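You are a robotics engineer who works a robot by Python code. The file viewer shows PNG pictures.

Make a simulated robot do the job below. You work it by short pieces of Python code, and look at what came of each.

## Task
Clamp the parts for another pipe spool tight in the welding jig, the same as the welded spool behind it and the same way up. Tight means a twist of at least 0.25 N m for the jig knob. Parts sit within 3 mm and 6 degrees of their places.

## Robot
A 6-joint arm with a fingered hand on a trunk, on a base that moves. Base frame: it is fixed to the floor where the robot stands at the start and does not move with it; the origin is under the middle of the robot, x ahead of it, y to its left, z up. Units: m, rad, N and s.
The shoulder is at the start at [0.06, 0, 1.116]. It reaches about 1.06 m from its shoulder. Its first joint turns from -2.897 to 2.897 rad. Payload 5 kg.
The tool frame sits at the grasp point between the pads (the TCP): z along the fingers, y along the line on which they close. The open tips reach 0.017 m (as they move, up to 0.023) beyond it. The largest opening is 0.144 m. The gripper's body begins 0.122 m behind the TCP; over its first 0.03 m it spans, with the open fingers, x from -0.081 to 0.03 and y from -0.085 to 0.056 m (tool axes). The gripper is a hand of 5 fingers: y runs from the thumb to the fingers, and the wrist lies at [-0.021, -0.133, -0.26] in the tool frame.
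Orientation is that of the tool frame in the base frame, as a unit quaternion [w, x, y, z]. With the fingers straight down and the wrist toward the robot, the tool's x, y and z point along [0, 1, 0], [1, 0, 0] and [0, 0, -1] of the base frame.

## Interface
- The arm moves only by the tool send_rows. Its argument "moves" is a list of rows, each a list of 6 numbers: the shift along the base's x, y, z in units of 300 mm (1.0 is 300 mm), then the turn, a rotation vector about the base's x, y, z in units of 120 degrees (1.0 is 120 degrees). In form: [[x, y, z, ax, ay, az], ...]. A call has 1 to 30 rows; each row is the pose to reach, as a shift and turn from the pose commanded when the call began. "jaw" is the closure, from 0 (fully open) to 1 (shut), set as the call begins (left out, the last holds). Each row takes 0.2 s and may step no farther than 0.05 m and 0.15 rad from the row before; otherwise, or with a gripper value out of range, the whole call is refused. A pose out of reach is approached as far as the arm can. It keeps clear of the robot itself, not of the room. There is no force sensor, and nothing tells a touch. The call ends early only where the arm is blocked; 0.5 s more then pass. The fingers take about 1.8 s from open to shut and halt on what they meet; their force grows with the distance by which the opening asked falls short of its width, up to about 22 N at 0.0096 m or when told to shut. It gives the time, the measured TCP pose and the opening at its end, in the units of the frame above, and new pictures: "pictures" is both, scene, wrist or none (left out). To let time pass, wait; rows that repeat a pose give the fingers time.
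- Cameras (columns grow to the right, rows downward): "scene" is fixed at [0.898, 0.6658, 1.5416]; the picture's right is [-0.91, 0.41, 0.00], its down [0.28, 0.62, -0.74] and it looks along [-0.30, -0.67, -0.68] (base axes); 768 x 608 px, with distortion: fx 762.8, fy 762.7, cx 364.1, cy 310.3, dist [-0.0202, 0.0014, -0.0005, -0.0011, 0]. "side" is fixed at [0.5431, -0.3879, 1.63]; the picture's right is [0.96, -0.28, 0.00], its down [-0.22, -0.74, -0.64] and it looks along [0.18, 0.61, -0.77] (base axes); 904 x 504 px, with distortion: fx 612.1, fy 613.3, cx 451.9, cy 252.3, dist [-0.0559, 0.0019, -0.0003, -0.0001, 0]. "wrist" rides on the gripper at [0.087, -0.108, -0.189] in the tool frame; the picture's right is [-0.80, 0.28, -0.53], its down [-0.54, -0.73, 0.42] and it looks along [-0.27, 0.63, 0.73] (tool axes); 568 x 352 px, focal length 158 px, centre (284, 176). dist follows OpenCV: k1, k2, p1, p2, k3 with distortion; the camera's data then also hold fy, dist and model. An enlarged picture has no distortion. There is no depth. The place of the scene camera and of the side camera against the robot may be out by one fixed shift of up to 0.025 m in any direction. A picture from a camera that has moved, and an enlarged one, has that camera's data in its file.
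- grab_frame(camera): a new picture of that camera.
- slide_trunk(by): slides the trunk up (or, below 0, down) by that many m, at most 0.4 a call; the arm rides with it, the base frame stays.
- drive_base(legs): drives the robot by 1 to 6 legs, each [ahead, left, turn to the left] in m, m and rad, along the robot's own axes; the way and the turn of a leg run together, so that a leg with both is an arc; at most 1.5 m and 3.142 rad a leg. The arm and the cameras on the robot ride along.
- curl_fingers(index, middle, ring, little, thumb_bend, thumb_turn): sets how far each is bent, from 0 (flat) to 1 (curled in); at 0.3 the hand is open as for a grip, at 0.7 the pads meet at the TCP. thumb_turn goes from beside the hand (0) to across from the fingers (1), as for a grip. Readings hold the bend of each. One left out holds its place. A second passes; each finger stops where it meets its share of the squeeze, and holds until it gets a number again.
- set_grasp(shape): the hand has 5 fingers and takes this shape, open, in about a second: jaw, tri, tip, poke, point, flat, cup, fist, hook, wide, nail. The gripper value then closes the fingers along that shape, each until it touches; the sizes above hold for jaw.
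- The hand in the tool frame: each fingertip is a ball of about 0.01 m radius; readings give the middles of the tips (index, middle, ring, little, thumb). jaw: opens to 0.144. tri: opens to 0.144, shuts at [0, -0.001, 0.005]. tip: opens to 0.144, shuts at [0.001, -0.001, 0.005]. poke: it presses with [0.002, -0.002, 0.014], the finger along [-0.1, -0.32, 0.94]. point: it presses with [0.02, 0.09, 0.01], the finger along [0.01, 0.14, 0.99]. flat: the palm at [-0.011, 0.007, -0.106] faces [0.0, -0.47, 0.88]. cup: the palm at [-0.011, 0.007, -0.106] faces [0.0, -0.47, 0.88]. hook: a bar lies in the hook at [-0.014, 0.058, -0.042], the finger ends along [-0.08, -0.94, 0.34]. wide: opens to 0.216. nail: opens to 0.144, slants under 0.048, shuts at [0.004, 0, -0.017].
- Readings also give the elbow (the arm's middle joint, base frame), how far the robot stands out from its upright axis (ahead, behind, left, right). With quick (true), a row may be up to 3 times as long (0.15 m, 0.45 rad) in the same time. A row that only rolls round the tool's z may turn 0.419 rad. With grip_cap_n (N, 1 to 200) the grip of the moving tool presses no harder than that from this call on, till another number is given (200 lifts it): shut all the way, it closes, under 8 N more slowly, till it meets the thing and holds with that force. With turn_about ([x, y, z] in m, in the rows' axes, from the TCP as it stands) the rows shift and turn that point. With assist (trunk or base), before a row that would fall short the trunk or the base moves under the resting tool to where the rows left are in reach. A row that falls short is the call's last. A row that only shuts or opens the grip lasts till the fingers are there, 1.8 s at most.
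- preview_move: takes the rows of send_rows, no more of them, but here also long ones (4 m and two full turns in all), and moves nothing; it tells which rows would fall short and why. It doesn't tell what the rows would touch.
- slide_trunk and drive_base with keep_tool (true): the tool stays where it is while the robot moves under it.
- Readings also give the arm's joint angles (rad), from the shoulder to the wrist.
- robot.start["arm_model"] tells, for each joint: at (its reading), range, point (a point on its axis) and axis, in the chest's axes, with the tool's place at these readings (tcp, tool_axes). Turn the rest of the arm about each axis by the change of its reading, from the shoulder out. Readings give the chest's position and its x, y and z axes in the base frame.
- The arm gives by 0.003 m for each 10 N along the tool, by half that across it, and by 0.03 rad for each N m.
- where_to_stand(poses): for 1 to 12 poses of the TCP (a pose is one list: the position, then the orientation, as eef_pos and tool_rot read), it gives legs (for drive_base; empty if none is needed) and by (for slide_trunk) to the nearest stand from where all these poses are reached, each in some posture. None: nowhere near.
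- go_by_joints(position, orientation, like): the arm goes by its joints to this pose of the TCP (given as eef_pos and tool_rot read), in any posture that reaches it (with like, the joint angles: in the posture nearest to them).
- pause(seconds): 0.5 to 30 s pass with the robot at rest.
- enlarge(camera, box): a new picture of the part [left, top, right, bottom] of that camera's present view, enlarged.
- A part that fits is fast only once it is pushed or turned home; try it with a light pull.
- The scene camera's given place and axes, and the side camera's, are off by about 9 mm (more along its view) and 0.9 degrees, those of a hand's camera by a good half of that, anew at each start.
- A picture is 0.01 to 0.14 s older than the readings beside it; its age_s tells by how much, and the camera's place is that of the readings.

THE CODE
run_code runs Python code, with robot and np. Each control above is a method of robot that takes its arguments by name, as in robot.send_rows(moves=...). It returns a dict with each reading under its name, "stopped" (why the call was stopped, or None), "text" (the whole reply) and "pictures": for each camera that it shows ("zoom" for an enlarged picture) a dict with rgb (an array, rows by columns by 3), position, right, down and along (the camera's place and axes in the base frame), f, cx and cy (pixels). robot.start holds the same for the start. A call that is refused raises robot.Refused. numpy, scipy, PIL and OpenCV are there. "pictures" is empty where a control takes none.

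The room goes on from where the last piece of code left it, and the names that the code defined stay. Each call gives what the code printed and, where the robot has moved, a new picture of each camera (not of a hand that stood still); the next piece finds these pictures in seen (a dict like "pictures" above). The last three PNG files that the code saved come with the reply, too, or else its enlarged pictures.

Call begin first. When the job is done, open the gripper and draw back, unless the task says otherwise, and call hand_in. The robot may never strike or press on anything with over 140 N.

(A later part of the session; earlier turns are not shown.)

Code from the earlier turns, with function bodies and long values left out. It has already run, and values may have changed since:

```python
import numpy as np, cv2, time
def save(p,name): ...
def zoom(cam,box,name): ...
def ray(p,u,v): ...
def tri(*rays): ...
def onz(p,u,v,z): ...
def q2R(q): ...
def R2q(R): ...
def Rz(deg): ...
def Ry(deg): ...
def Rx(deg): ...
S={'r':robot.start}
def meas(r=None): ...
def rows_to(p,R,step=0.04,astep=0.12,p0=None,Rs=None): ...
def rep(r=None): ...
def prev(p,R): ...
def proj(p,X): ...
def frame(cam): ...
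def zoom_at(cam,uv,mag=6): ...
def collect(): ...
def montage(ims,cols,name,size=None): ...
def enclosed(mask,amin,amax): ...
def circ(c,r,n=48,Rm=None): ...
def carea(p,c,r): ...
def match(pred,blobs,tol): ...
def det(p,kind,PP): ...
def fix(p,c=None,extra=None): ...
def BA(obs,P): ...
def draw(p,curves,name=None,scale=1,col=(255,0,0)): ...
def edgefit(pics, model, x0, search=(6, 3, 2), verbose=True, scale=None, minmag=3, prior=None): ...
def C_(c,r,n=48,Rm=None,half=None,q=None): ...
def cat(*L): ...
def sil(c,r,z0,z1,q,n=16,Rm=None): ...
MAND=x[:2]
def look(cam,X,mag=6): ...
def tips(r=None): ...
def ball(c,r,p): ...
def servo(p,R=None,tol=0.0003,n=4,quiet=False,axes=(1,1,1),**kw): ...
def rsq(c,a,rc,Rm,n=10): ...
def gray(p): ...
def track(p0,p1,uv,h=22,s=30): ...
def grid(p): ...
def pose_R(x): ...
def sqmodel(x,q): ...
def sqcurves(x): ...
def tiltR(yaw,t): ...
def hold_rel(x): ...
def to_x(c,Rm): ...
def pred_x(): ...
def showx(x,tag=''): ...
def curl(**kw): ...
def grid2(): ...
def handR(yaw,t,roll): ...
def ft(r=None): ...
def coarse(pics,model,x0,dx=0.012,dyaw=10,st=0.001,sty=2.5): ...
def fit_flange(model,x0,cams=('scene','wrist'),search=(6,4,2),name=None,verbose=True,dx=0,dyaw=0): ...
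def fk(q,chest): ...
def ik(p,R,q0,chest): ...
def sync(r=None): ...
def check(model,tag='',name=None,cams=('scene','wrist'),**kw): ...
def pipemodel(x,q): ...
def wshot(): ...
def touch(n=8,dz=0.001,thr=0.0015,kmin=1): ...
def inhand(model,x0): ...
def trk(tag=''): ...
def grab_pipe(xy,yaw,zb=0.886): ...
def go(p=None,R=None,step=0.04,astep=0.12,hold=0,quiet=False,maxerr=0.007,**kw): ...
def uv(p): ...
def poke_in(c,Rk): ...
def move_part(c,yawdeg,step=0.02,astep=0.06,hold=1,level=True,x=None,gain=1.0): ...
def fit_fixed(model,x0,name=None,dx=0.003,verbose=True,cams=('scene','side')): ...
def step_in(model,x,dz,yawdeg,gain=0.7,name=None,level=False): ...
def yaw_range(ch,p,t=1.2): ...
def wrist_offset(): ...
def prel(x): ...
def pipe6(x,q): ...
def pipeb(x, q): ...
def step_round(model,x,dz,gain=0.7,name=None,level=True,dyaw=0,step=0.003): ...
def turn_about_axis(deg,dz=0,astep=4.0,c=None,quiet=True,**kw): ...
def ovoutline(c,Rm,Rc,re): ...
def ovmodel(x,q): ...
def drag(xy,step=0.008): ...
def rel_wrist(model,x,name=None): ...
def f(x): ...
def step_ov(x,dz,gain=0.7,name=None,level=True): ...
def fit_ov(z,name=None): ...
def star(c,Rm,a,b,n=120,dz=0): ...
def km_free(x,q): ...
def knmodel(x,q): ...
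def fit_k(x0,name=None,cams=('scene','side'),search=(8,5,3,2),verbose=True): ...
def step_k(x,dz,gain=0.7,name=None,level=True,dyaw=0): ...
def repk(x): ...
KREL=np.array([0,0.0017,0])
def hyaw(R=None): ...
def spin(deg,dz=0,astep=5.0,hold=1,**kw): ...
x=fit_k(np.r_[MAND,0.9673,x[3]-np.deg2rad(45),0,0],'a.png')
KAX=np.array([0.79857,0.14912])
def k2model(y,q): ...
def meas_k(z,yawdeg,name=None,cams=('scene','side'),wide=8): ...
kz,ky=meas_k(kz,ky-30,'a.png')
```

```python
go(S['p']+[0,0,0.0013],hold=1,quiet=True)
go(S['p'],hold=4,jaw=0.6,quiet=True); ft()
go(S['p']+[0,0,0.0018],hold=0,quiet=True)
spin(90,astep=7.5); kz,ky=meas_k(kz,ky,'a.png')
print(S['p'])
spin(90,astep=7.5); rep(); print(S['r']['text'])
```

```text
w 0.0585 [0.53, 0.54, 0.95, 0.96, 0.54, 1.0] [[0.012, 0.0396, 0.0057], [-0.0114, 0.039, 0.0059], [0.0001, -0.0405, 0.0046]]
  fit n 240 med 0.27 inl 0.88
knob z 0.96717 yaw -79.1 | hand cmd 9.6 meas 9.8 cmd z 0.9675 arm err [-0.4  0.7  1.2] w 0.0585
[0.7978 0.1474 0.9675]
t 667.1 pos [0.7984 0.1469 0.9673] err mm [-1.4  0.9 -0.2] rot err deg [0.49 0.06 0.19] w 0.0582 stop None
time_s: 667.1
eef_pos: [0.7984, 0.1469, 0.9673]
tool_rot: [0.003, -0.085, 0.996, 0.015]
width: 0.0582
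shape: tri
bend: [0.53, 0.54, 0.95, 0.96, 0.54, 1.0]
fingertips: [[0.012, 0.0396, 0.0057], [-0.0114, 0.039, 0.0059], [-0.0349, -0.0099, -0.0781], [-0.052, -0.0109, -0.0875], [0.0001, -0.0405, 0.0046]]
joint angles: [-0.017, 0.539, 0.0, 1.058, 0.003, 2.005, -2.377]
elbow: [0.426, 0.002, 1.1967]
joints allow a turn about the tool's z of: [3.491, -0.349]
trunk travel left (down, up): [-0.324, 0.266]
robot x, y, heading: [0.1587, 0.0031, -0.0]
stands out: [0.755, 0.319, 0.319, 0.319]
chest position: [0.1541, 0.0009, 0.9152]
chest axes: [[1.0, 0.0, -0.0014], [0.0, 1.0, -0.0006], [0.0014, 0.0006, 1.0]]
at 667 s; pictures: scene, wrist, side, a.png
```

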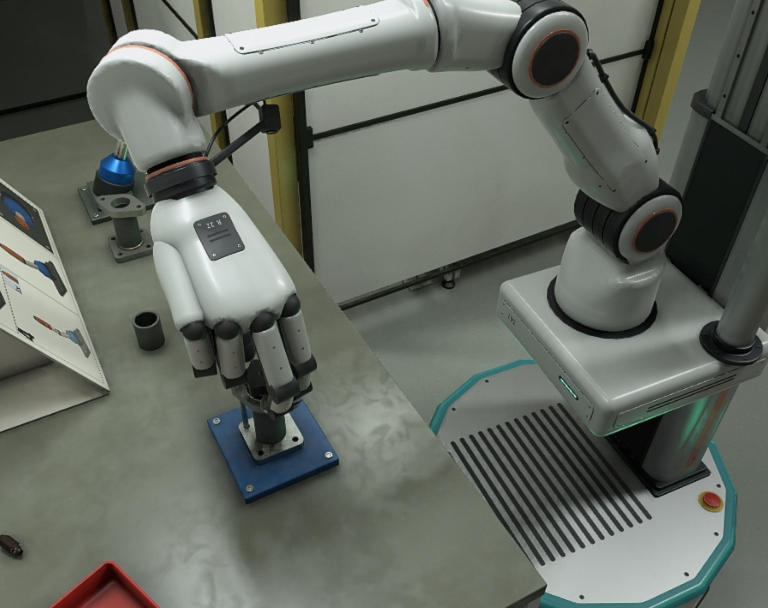

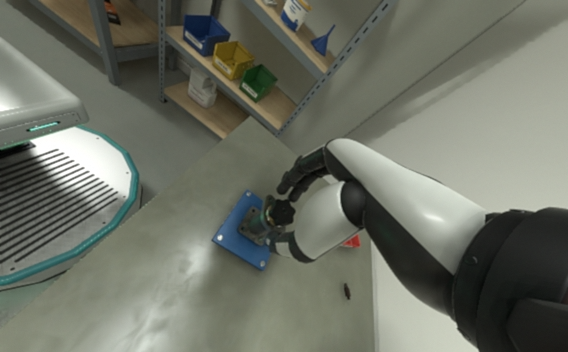

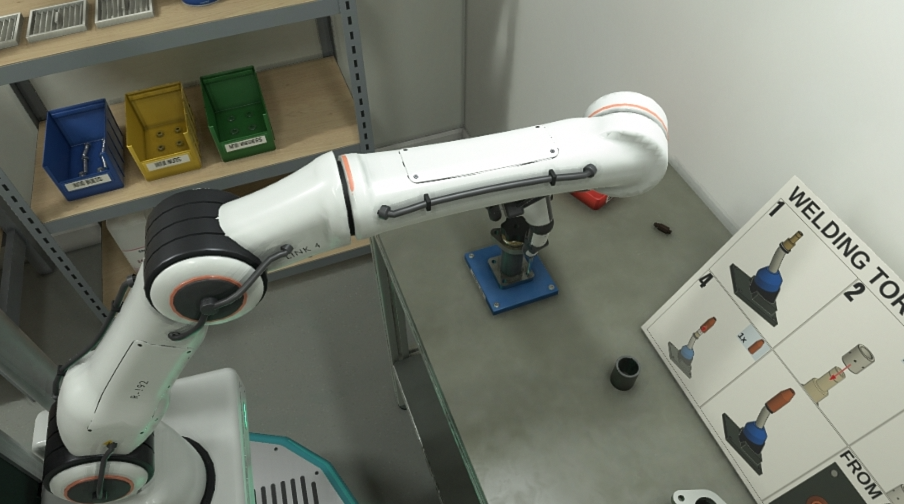

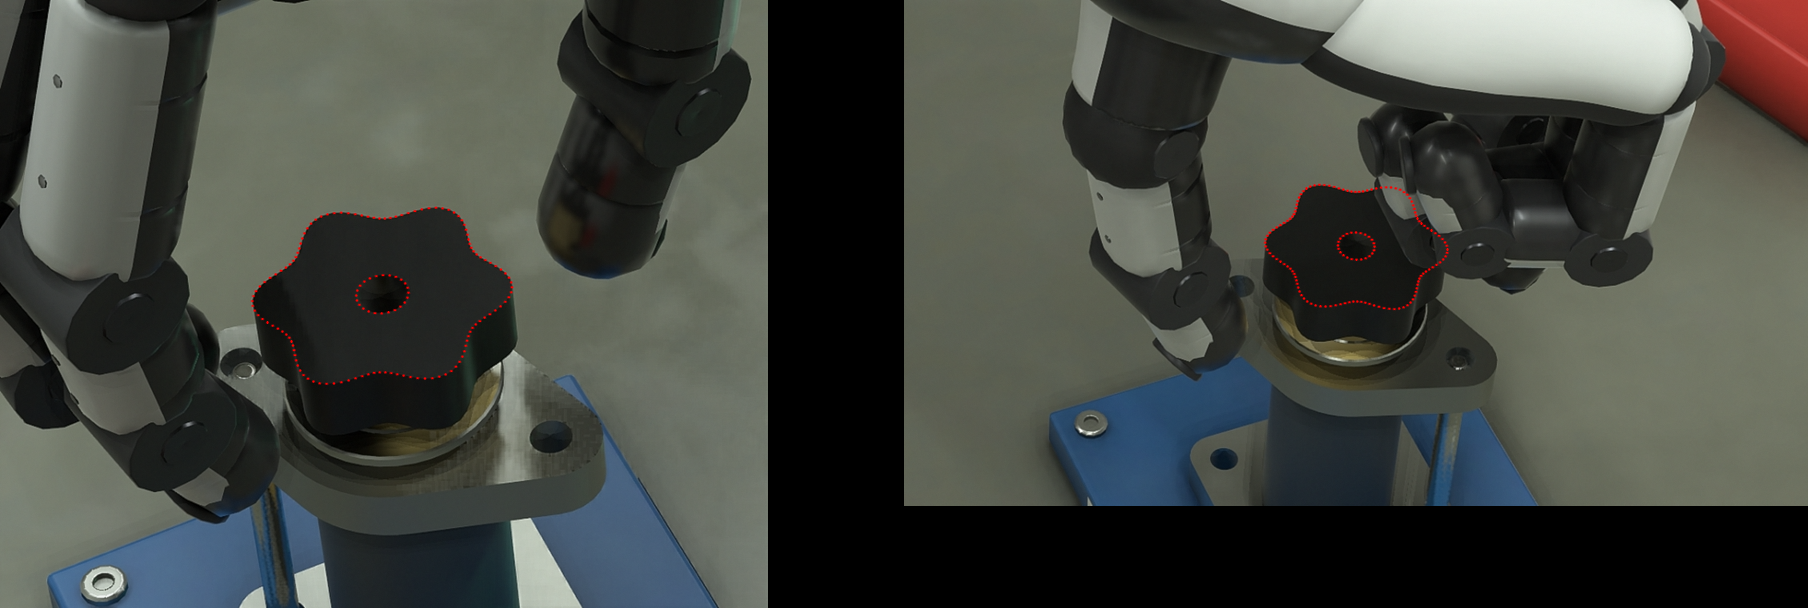

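```python
PITCH=0.00125
def stroke(kz,ky,parts=(-60,-60,-60),name='a.png'):
    for d in parts:
        spin(d,dz=d/360*PITCH,astep=6); kz,k2=meas_k(kz+d/360*PITCH,ky+d,name); lag=k2-(ky+d); ky=k2
        if lag>4 or S['r']['stopped']: print('LAG',lag); return kz,ky,False
    return kz,ky,True
go(S['p'],hold=6,jaw=1,grip_cap_n=13,quiet=True); ft()
ky+=180; kz,ky=meas_k(kz,ky)
kz,ky,ok=stroke(kz,ky); ft()
```

```text
w 0.0306 [0.62, 0.61, 1.0, 1.0, 0.62, 1.0] [[0.0111, 0.0239, 0.0056], [-0.0129, 0.0262, 0.005], [0.0001, -0.0283, 0.0034]]
  fit n 150 med 0.49 inl 0.81
knob z 0.96719 yaw 100.8 | hand cmd 99.6 meas 99.5 cmd z 0.9675 arm err [-1.6  0.7 -0.2] w 0.0306
  fit n 173 med 0.32 inl 0.86
knob z 0.96696 yaw 42.8 | hand cmd 39.6 meas 39.3 cmd z 0.9673 arm err [-1.   1.7  0.9] w 0.0317
  fit n 179 med 0.32 inl 0.84
knob z 0.96682 yaw -15.6 | hand cmd -20.4 meas -20.6 cmd z 0.9671 arm err [-0.9  4.6  0.5] w 0.0312
  fit n 167 med 0.55 inl 0.72
knob z 0.96657 yaw -74.2 | hand cmd -80.4 meas -80.2 cmd z 0.9669 arm err [1.6 4.3 0.5] w 0.0312
w 0.0312 [0.63, 0.62, 1.0, 1.0, 0.61, 1.0] [[0.0115, 0.0233, 0.0052], [-0.0133, 0.0247, 0.0046], [-0.0015, -0.0283, 0.005]]
at 677 s; pictures: scene, wrist, side, a.png
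```

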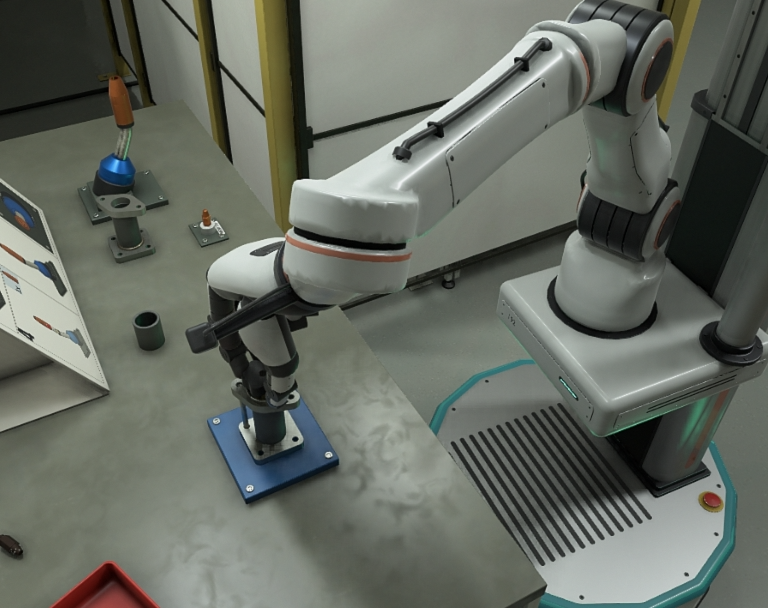

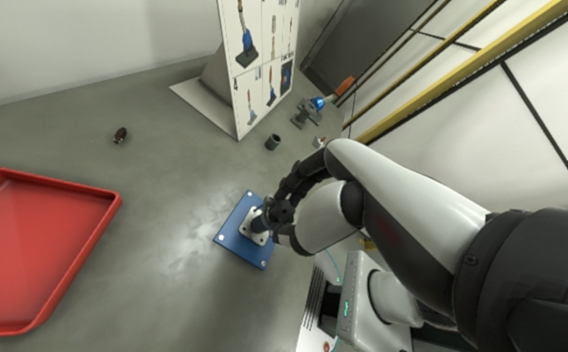

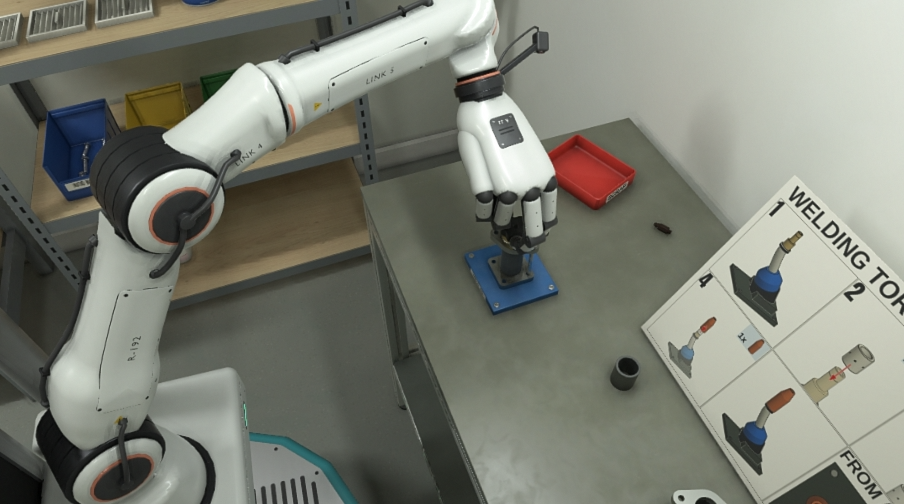

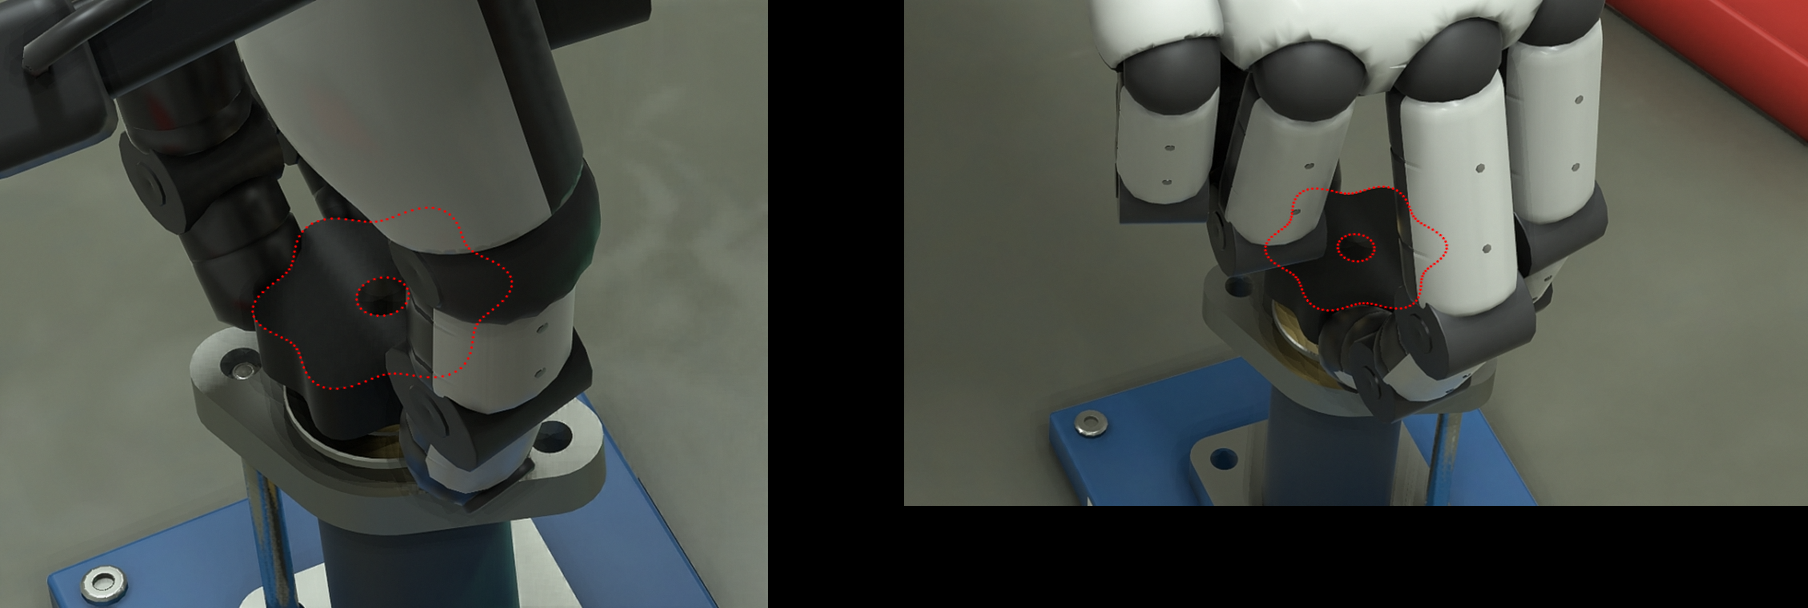

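```python
def reset_grip(kz,ky,shift=(0,0),hi=106,cap=13,dzrel=0.0003,off=0):
    go(S['p'],hold=4,jaw=0.6,quiet=True)
    go(np.r_[S['p'][:2]+shift,kz+dzrel],quiet=True)
    spin(5-hyaw(),astep=7.5); kz,ky=meas_k(kz,ky)
    tgt=ky+off+60*np.floor((hi-ky-off)/60); spin(tgt-hyaw(),astep=7.5); ky=tgt-off
    e0=(meas()[0]-S['p'])*1000
    go(S['p'],hold=6,jaw=1,grip_cap_n=cap,quiet=True); ft(); print('  open err',np.round(e0,1),'closed err',np.round((meas()[0]-S['p'])*1000,1))
    return kz,ky
kz,ky=reset_grip(kz,ky,shift=(0.0004,0.0011))
L=-(hyaw()+80)/3
kz,ky,ok=stroke(kz,ky,(L,L,L)); ft()
```

```text
fit n 231 med 0.46 inl 0.87
knob z 0.96657 yaw -74.0 | hand cmd 5.0 meas 5.0 cmd z 0.9669 arm err [-1.6 -0.1 -0.4] w 0.0591
w 0.0316 [0.62, 0.62, 1.0, 1.0, 0.61, 1.0] [[0.0126, 0.0246, 0.006], [-0.0113, 0.0255, 0.0062], [-0.0005, -0.0271, 0.0046]]
  open err [-0.9 -0.9  1. ] closed err [-0.9 -1.1  0.8]
  fit n 160 med 0.27 inl 0.85
knob z 0.96634 yaw 45.5 | hand cmd 44.0 meas 43.8 cmd z 0.9667 arm err [-1.4  1.2 -0.9] w 0.0329
  fit n 186 med 0.26 inl 0.85
knob z 0.96619 yaw -15.6 | hand cmd -18.0 meas -18.2 cmd z 0.9664 arm err [-1.2  1.  -0.1] w 0.0321
  fit n 173 med 0.53 inl 0.72
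knob z 0.96594 yaw -78.2 | hand cmd -80.0 meas -80.1 cmd z 0.9662 arm err [-1.6  1.5  1.3] w 0.0321
w 0.0321 [0.62, 0.62, 1.0, 1.0, 0.6, 1.0] [[0.0132, 0.0241, 0.0043], [-0.0133, 0.0241, 0.0052], [0.0017, -0.0286, 0.0037]]
at 698 s; pictures: scene, wrist, side, a.png
```

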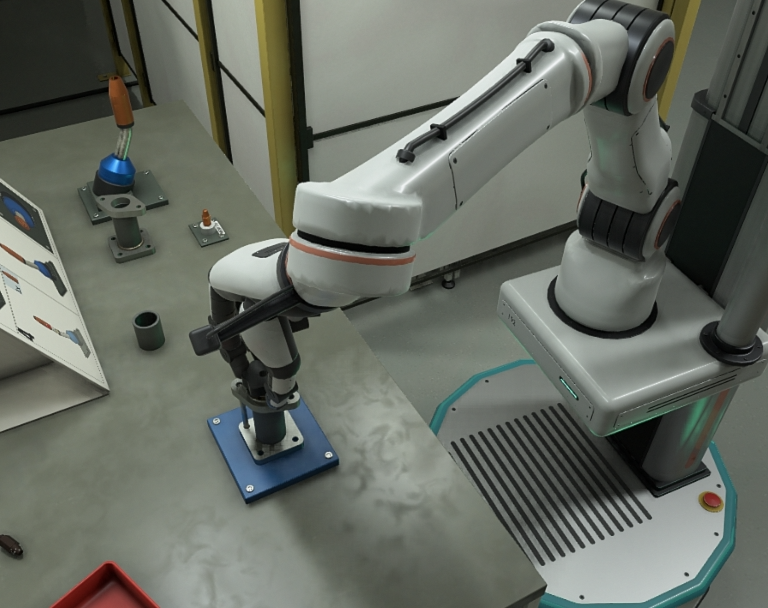

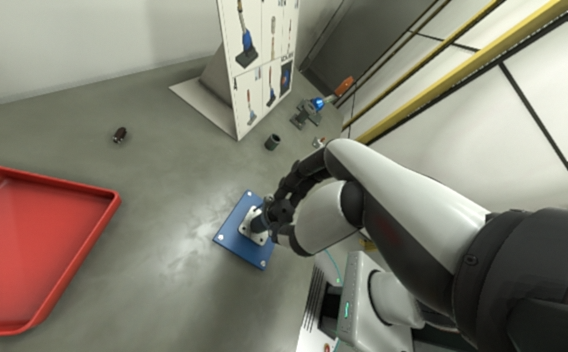

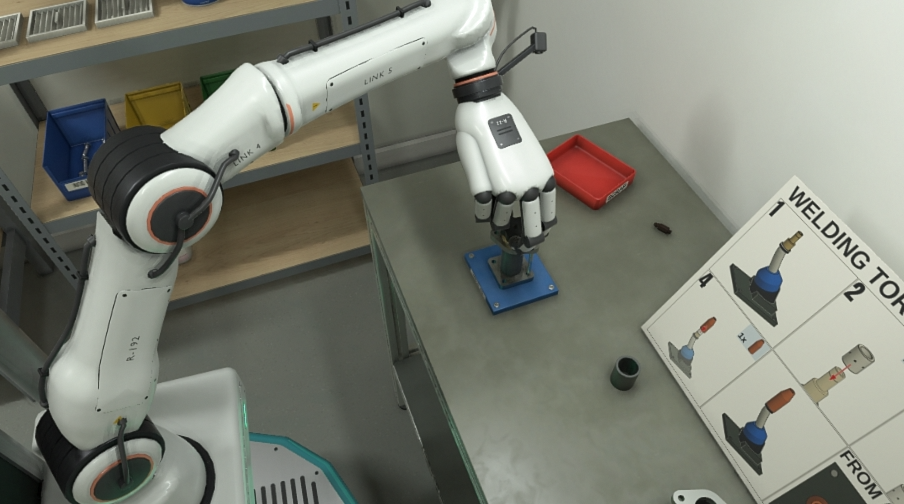

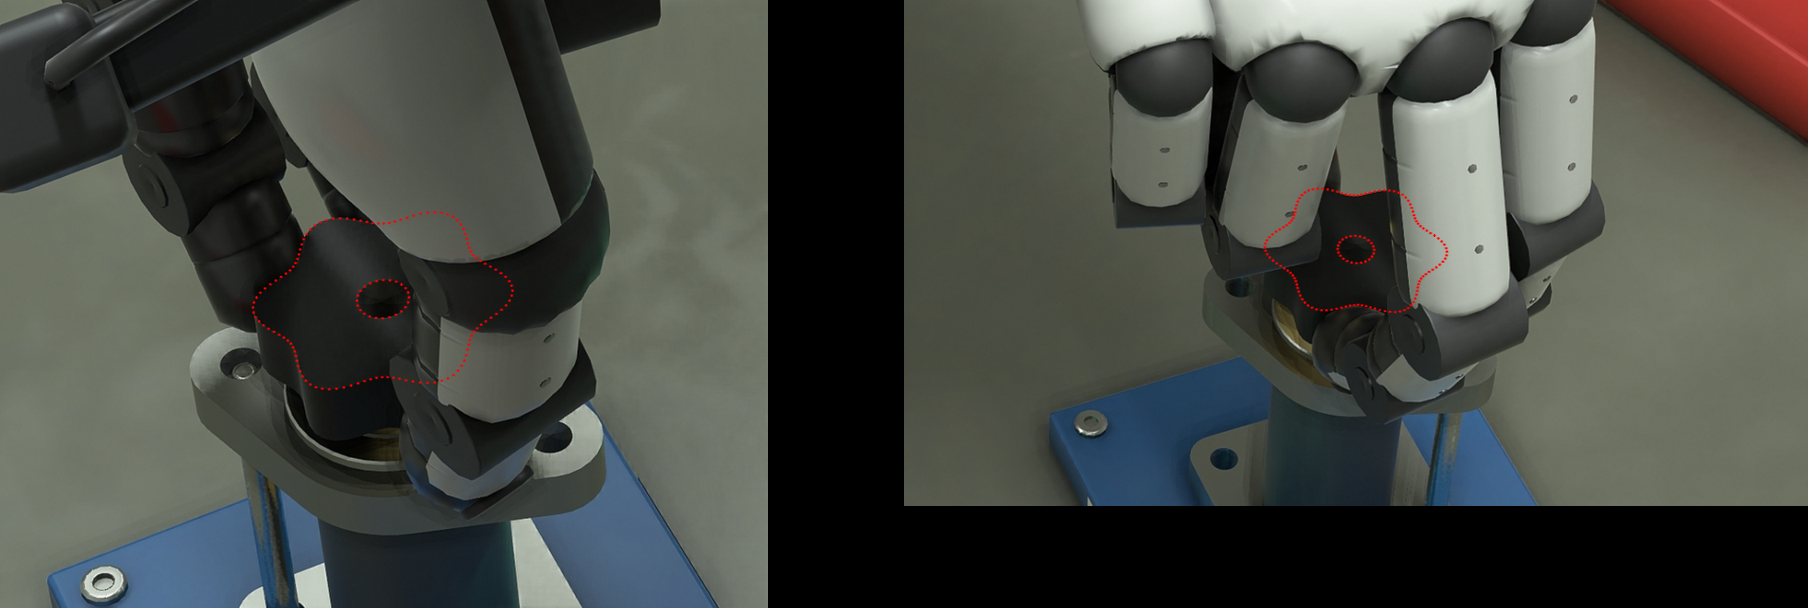

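```python
for i in range(4):
    kz,ky=reset_grip(kz,ky,hi=108,dzrel=0.0008)
    L=-(hyaw()+80)/3
    kz,ky,ok=stroke(kz,ky,(L,L,L))
    if not ok: break
ft()
```

```text
fit n 235 med 0.26 inl 0.87
knob z 0.96593 yaw -78.0 | hand cmd 5.0 meas 5.1 cmd z 0.9667 arm err [-0.4  0.5  1. ] w 0.059
w 0.0332 [0.62, 0.62, 1.0, 1.0, 0.59, 1.0] [[0.0115, 0.0241, 0.006], [-0.0116, 0.0244, 0.0048], [-0.0005, -0.0294, 0.0044]]
  open err [-0.8  0.8  0.4] closed err [-0.9  0.9  0.2]
  fit n 164 med 0.27 inl 0.88
knob z 0.96570 yaw 43.6 | hand cmd 41.3 meas 41.6 cmd z 0.9665 arm err [-1.4  1.5 -0.2] w 0.0319
  fit n 175 med 0.28 inl 0.8
knob z 0.96554 yaw -16.1 | hand cmd -19.3 meas -19.4 cmd z 0.9663 arm err [-1.3  1.2 -0.5] w 0.0317
  fit n 160 med 0.58 inl 0.75
knob z 0.96533 yaw -77.2 | hand cmd -80.0 meas -80.0 cmd z 0.9661 arm err [-0.1  0.4 -0.3] w 0.0319
  fit n 231 med 0.32 inl 0.91
knob z 0.96530 yaw -77.1 | hand cmd 5.0 meas 5.0 cmd z 0.9661 arm err [-0.9  1.2  1.8] w 0.0583
w 0.0322 [0.62, 0.63, 1.0, 1.0, 0.6, 1.0] [[0.0132, 0.0248, 0.0056], [-0.0123, 0.023, 0.0047], [0.0012, -0.0297, 0.0039]]
  open err [0.4 0.3 0.2] closed err [-0.   0.9 -0.5]
  fit n 167 med 0.26 inl 0.84
knob z 0.96508 yaw 42.5 | hand cmd 41.9 meas 41.8 cmd z 0.9659 arm err [-0.5  0.1 -0.5] w 0.0308
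  fit n 188 med 0.25 inl 0.85
knob z 0.96493 yaw -18.7 | hand cmd -19.0 meas -19.1 cmd z 0.9657 arm err [-0.5  1.1  0.4] w 0.0314
  fit n 165 med 0.5 inl 0.75
knob z 0.96471 yaw -78.1 | hand cmd -80.0 meas -80.1 cmd z 0.9655 arm err [-0.7  0.7  0.4] w 0.0314
  fit n 236 med 0.28 inl 0.86
knob z 0.96468 yaw -78.1 | hand cmd 5.0 meas 5.1 cmd z 0.9655 arm err [-0.5  0.3  1.2] w 0.0576
w 0.0324 [0.61, 0.62, 1.0, 1.0, 0.61, 1.0] [[0.0119, 0.0263, 0.005], [-0.0121, 0.0255, 0.0051], [-0.0001, -0.028, 0.0038]]
  open err [-0.9  0.8  0.3] closed err [-1.2  0.5 -0.1]
  fit n 166 med 0.25 inl 0.85
knob z 0.96444 yaw 42.2 | hand cmd 41.2 meas 41.2 cmd z 0.9653 arm err [-1.3 -0.1 -0.1] w 0.0312
  fit n 183 med 0.26 inl 0.81
knob z 0.96428 yaw -17.5 | hand cmd -19.4 meas -19.2 cmd z 0.9651 arm err [-2.4 -0.   1.7] w 0.0318
  fit n 171 med 0.61 inl 0.72
knob z 0.96409 yaw -80.7 | hand cmd -80.0 meas -79.9 cmd z 0.9649 arm err [-0.6  1.6 -0.6] w 0.0312
  fit n 228 med 0.29 inl 0.89
knob z 0.96405 yaw -80.9 | hand cmd 5.0 meas 4.9 cmd z 0.9649 arm err [-1.   0.4  1.1] w 0.0561
w 0.0289 [0.62, 0.62, 1.0, 1.0, 0.6, 1.0] [[0.0131, 0.0231, 0.0064], [-0.0132, 0.0237, 0.007], [-0.0002, -0.0284, 0.0036]]
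  open err [-0.8  1.5 -0.5] closed err [-1.4  1.2 -0.2]
  fit n 175 med 0.29 inl 0.89
knob z 0.96386 yaw 41.4 | hand cmd 39.4 meas 39.4 cmd z 0.9647 arm err [-0.1  2.6  0. ] w 0.0282
  fit n 182 med 0.27 inl 0.79
knob z 0.96366 yaw -17.7 | hand cmd -20.3 meas -20.5 cmd z 0.9645 arm err [-0.2  1.3 -0.5] w 0.0287
  fit n 162 med 0.58 inl 0.7
knob z 0.96347 yaw -76.1 | hand cmd -80.0 meas -80.1 cmd z 0.9643 arm err [0.4 0.7 0. ] w 0.028
w 0.028 [0.63, 0.62, 1.0, 1.0, 0.61, 1.0] [[0.0132, 0.0232, 0.0063], [-0.0126, 0.0239, 0.0059], [0.0004, -0.0279, 0.0047]]
at 779 s; pictures: scene, wrist, side, a.png
```

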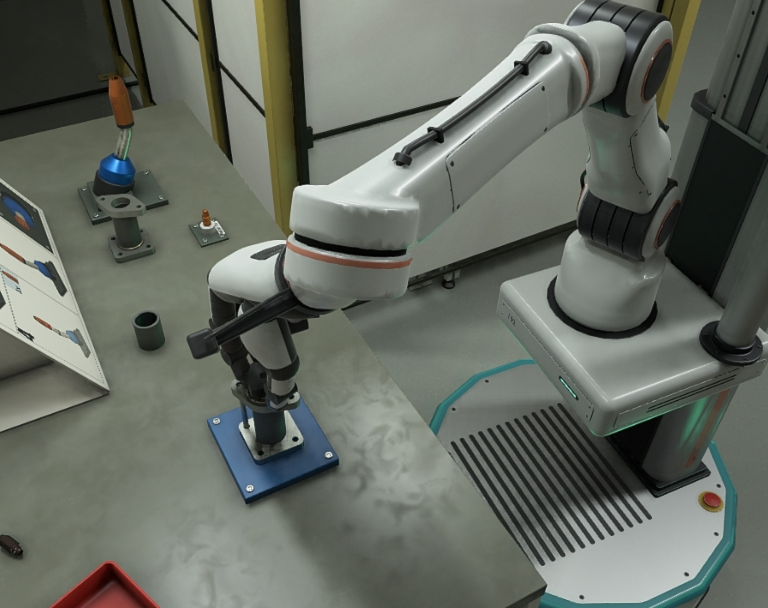

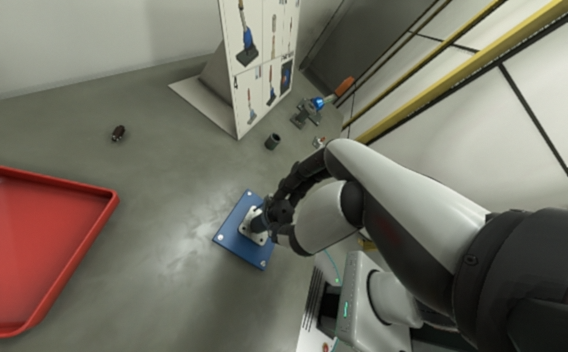

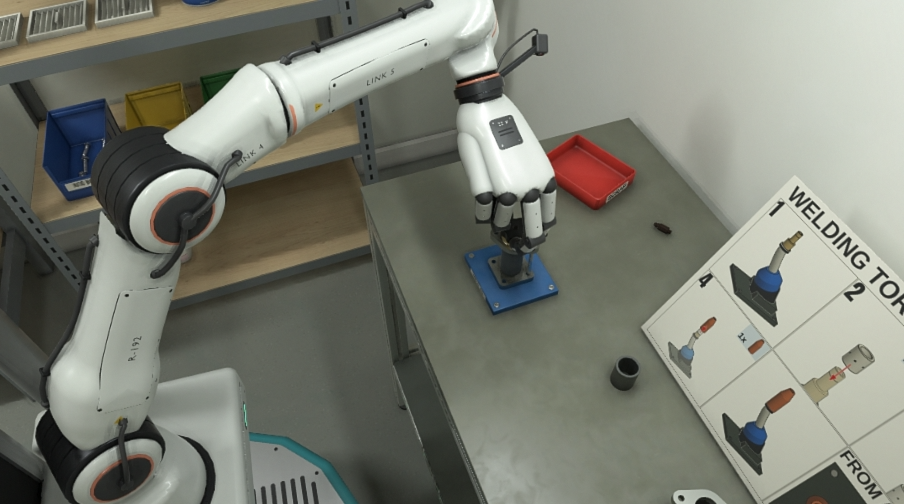

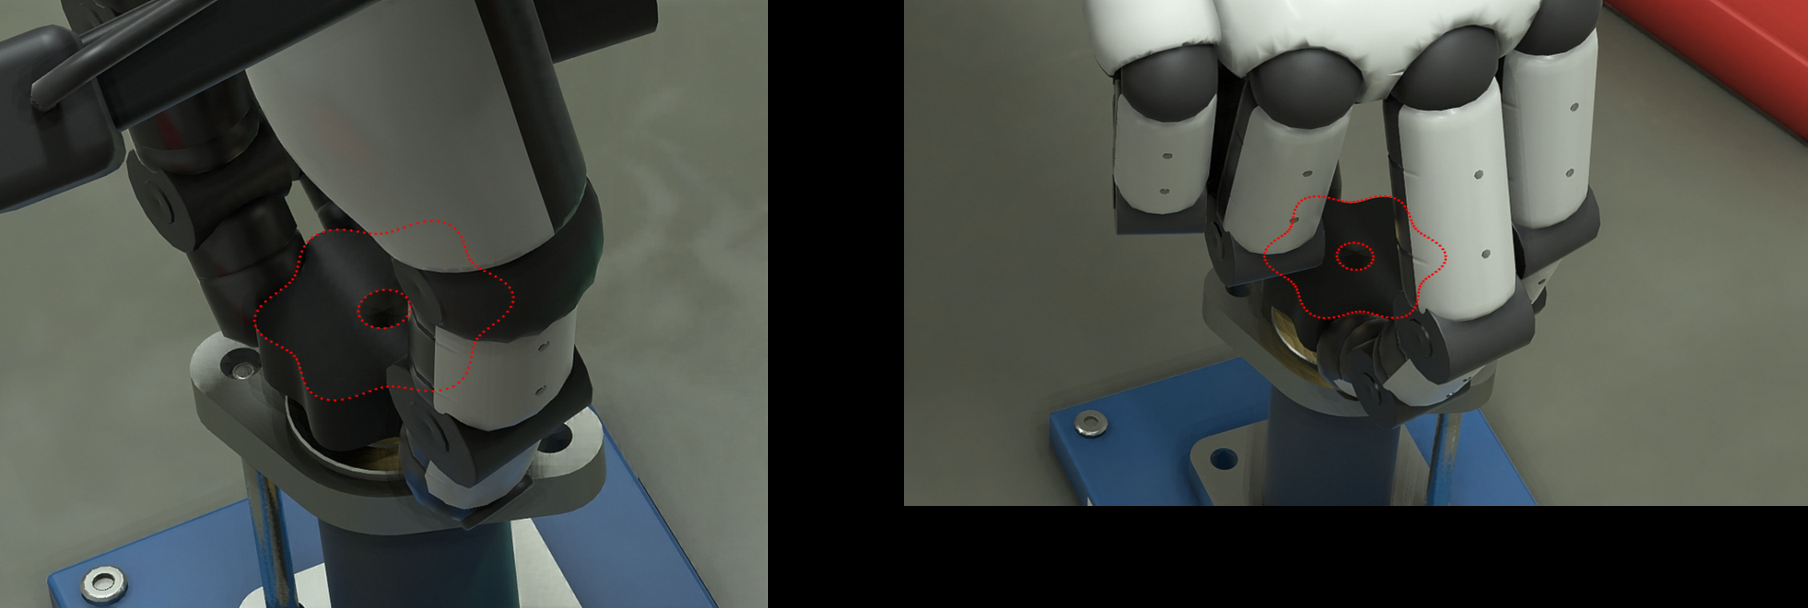

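```python
for i in range(2):
    kz,ky=reset_grip(kz,ky,hi=108,dzrel=0.0008,cap=16)
    L=-(hyaw()+80)/8
    kz,ky,ok=stroke(kz,ky,(L,)*8)
    if not ok: break
ft()
```

```text
fit n 230 med 0.28 inl 0.89
knob z 0.96344 yaw -76.3 | hand cmd 5.0 meas 4.9 cmd z 0.9643 arm err [-0.2  1.5  1.3] w 0.0579
w 0.0307 [0.62, 0.63, 1.0, 1.0, 0.61, 1.0] [[0.0118, 0.0243, 0.0063], [-0.0129, 0.0245, 0.0047], [0.0003, -0.0275, 0.0042]]
  open err [-0.  1.  1.] closed err [-1.6 -0.2 -0.6]
  fit n 82 med 0.53 inl 0.78
knob z 0.96344 yaw 82.3 | hand cmd 80.7 meas 80.7 cmd z 0.9642 arm err [-1.5  0.8  0.2] w 0.0306
  fit n 118 med 0.35 inl 0.82
knob z 0.96324 yaw 58.3 | hand cmd 57.8 meas 57.6 cmd z 0.9641 arm err [-0.8 -0.2  0.3] w 0.0304
  fit n 210 med 0.28 inl 0.86
knob z 0.96319 yaw 35.6 | hand cmd 34.8 meas 34.7 cmd z 0.9640 arm err [-0.7  0.5  0.3] w 0.0304
  fit n 219 med 0.47 inl 0.86
knob z 0.96312 yaw 11.4 | hand cmd 11.8 meas 11.4 cmd z 0.9640 arm err [-0.6  0.2  0.3] w 0.0297
  fit n 202 med 0.27 inl 0.81
knob z 0.96306 yaw -11.7 | hand cmd -11.1 meas -11.3 cmd z 0.9639 arm err [-2.   0.5 -0.2] w 0.0294
  fit n 179 med 0.43 inl 0.69
knob z 0.96299 yaw -34.2 | hand cmd -34.1 meas -34.1 cmd z 0.9638 arm err [-0.3  1.8 -0.6] w 0.0293
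  fit n 178 med 0.44 inl 0.76
knob z 0.96293 yaw -56.1 | hand cmd -57.0 meas -57.0 cmd z 0.9637 arm err [-1.2  2.6  1.2] w 0.0289
  fit n 164 med 0.56 inl 0.74
knob z 0.96289 yaw -79.2 | hand cmd -80.0 meas -80.2 cmd z 0.9636 arm err [-0.3  1.7  1.1] w 0.029
  fit n 233 med 0.25 inl 0.88
knob z 0.96281 yaw -79.5 | hand cmd 5.0 meas 4.8 cmd z 0.9637 arm err [-1.2 -0.8  0.6] w 0.056
w 0.0312 [0.62, 0.63, 1.0, 1.0, 0.6, 1.0] [[0.012, 0.0242, 0.0063], [-0.0138, 0.025, 0.0045], [-0.0002, -0.0279, 0.0046]]
  open err [-0.8  1.7  1. ] closed err [-1.   1.8  0.7]
  fit n 81 med 1.27 inl 0.43
knob z 0.96154 yaw 73.4 | hand cmd 77.9 meas 77.7 cmd z 0.9636 arm err [-0.9  1.9 -0. ] w 0.0312
  fit n 126 med 0.48 inl 0.74
knob z 0.96257 yaw 57.7 | hand cmd 55.4 meas 55.6 cmd z 0.9635 arm err [-1.   0.7 -0.7] w 0.0312
LAG 6.820001231826602
w 0.0312 [0.63, 0.63, 1.0, 1.0, 0.6, 1.0] [[0.0126, 0.0235, 0.0059], [-0.0138, 0.025, 0.0045], [-0.0006, -0.0279, 0.0038]]
at 816 s; pictures: scene, wrist, side, a.png
```

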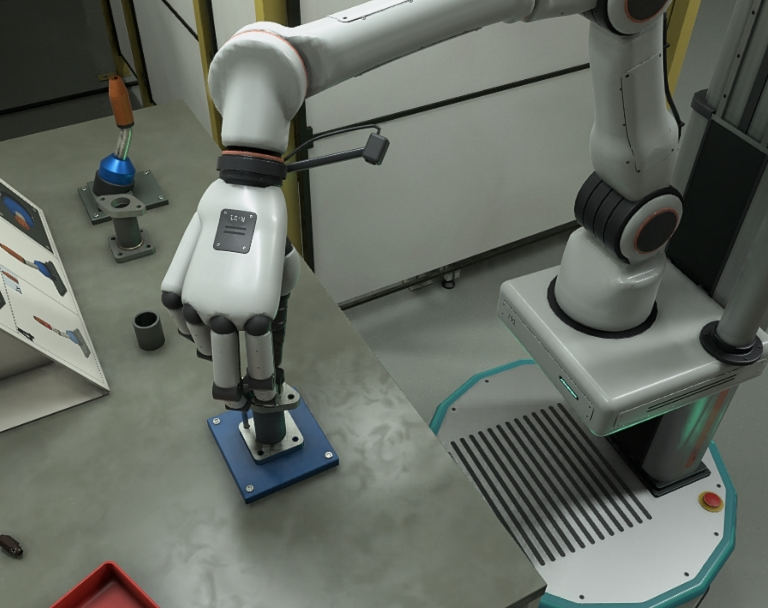

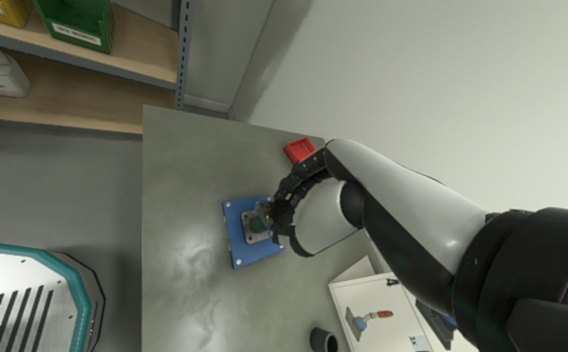

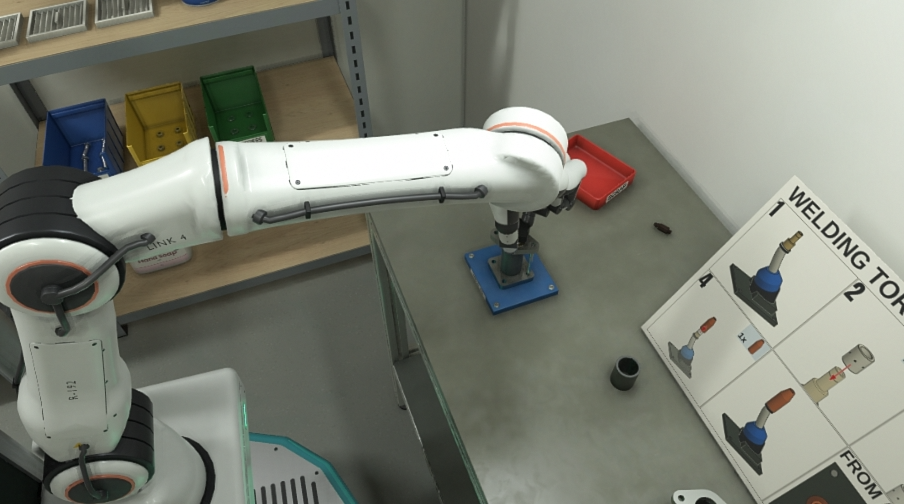

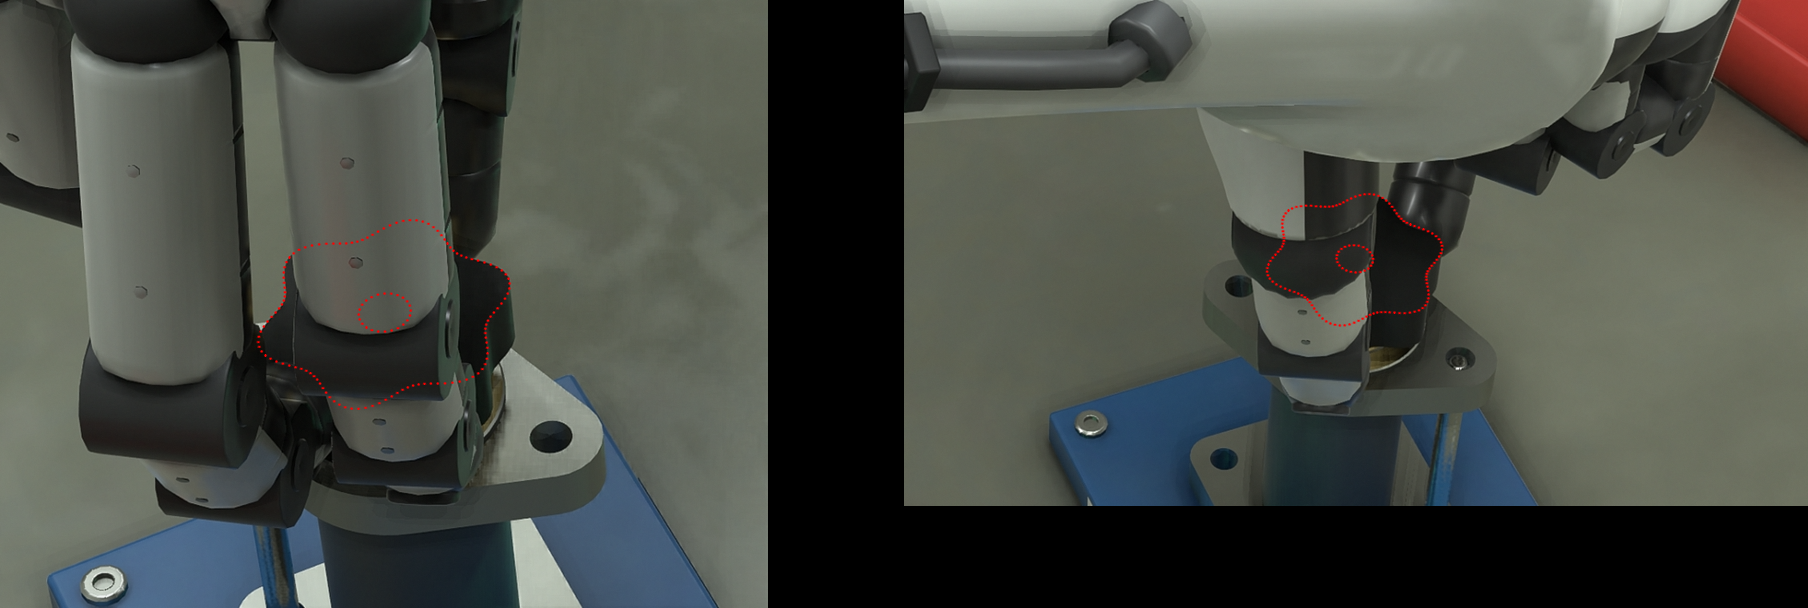

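```python
def creep(kz,ky,d=-12,end=-80,maxlag=7,**kw):
    while hyaw()+d>=end-0.1:
        spin(d,dz=d/360*PITCH,astep=4,**kw); kz,ky=meas_k(0.9627,ky+d/2,'a.png',wide=abs(d)/2+3); lag=ky-hyaw()
        print('   lag %.1f'%lag,'rot err',np.round(np.rad2deg((meas()[1]*S['R'].inv()).as_rotvec()),2),np.array(S['r']['fingertips'])[[0,1,4]].tolist())
        if lag>maxlag or S['r']['stopped']: break
    return kz,ky
kz,ky=creep(kz,ky)
```

```text
fit n 163 med 0.32 inl 0.83
knob z 0.96259 yaw 45.2 | hand cmd 43.4 meas 43.5 cmd z 0.9635 arm err [-0.9  0.6 -0.6] w 0.0313
   lag 1.8 rot err [0.05 0.09 0.13] [[0.0126, 0.0235, 0.0059], [-0.0138, 0.025, 0.0045], [-0.0006, -0.0279, 0.0038]]
  fit n 208 med 0.3 inl 0.83
knob z 0.96258 yaw 32.5 | hand cmd 31.4 meas 31.3 cmd z 0.9635 arm err [-0.7  0.5 -0.7] w 0.0313
   lag 1.1 rot err [ 0.04  0.33 -0.02] [[0.0116, 0.0236, 0.006], [-0.0138, 0.025, 0.0045], [0.0009, -0.0285, 0.0045]]
  fit n 220 med 0.42 inl 0.8
knob z 0.96253 yaw 20.6 | hand cmd 19.4 meas 19.2 cmd z 0.9634 arm err [-1.6  1.7 -0.3] w 0.0313
   lag 1.2 rot err [ 0.31  0.26 -0.14] [[0.0117, 0.0235, 0.0069], [-0.0138, 0.025, 0.0045], [0.0009, -0.0285, 0.0045]]
  fit n 214 med 0.26 inl 0.84
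knob z 0.96249 yaw 9.1 | hand cmd 7.4 meas 7.2 cmd z 0.9634 arm err [-1.6  1.9 -0.3] w 0.0313
   lag 1.7 rot err [ 0.3   0.19 -0.14] [[0.0117, 0.0235, 0.0069], [-0.0138, 0.025, 0.0045], [0.0009, -0.0285, 0.0045]]
  fit n 203 med 0.3 inl 0.79
knob z 0.96248 yaw -2.4 | hand cmd -4.6 meas -4.6 cmd z 0.9633 arm err [-0.7  0.   1.8] w 0.0313
   lag 2.3 rot err [0.36 0.03 0.03] [[0.0117, 0.0235, 0.0069], [-0.0138, 0.025, 0.0045], [-0.001, -0.0282, 0.0037]]
  fit n 175 med 0.26 inl 0.83
knob z 0.96245 yaw -12.6 | hand cmd -16.6 meas -16.7 cmd z 0.9633 arm err [-0.8  0.2  1.9] w 0.0313
   lag 4.1 rot err [ 0.33  0.09 -0.03] [[0.0125, 0.0233, 0.0055], [-0.0124, 0.0257, 0.005], [-0.001, -0.0282, 0.0037]]
  fit n 171 med 0.26 inl 0.84
knob z 0.96244 yaw -24.2 | hand cmd -28.6 meas -28.7 cmd z 0.9632 arm err [-0.2  0.7  0.4] w 0.0321
   lag 4.4 rot err [ 0.12  0.04 -0.02] [[0.0126, 0.023, 0.0045], [-0.0125, 0.0235, 0.0051], [-0.001, -0.0282, 0.0037]]
  fit n 155 med 0.28 inl 0.82
knob z 0.96243 yaw -34.7 | hand cmd -40.6 meas -40.6 cmd z 0.9632 arm err [-0.2  0.9  0.3] w 0.0323
   lag 6.0 rot err [ 0.13 -0.24  0.08] [[0.0126, 0.023, 0.0045], [-0.0122, 0.0246, 0.0053], [-0.001, -0.0282, 0.0037]]
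  fit n 157 med 0.3 inl 0.8
knob z 0.96240 yaw -40.3 | hand cmd -52.6 meas -52.3 cmd z 0.9632 arm err [2.3 2.2 0.8] w 0.0298
   lag 12.4 rot err [ 0.08 -0.52  0.35] [[0.0119, 0.0219, 0.005], [-0.0127, 0.0244, 0.0062], [0.0016, -0.0251, 0.0029]]
at 826 s; pictures: scene, wrist, side, a.png
```

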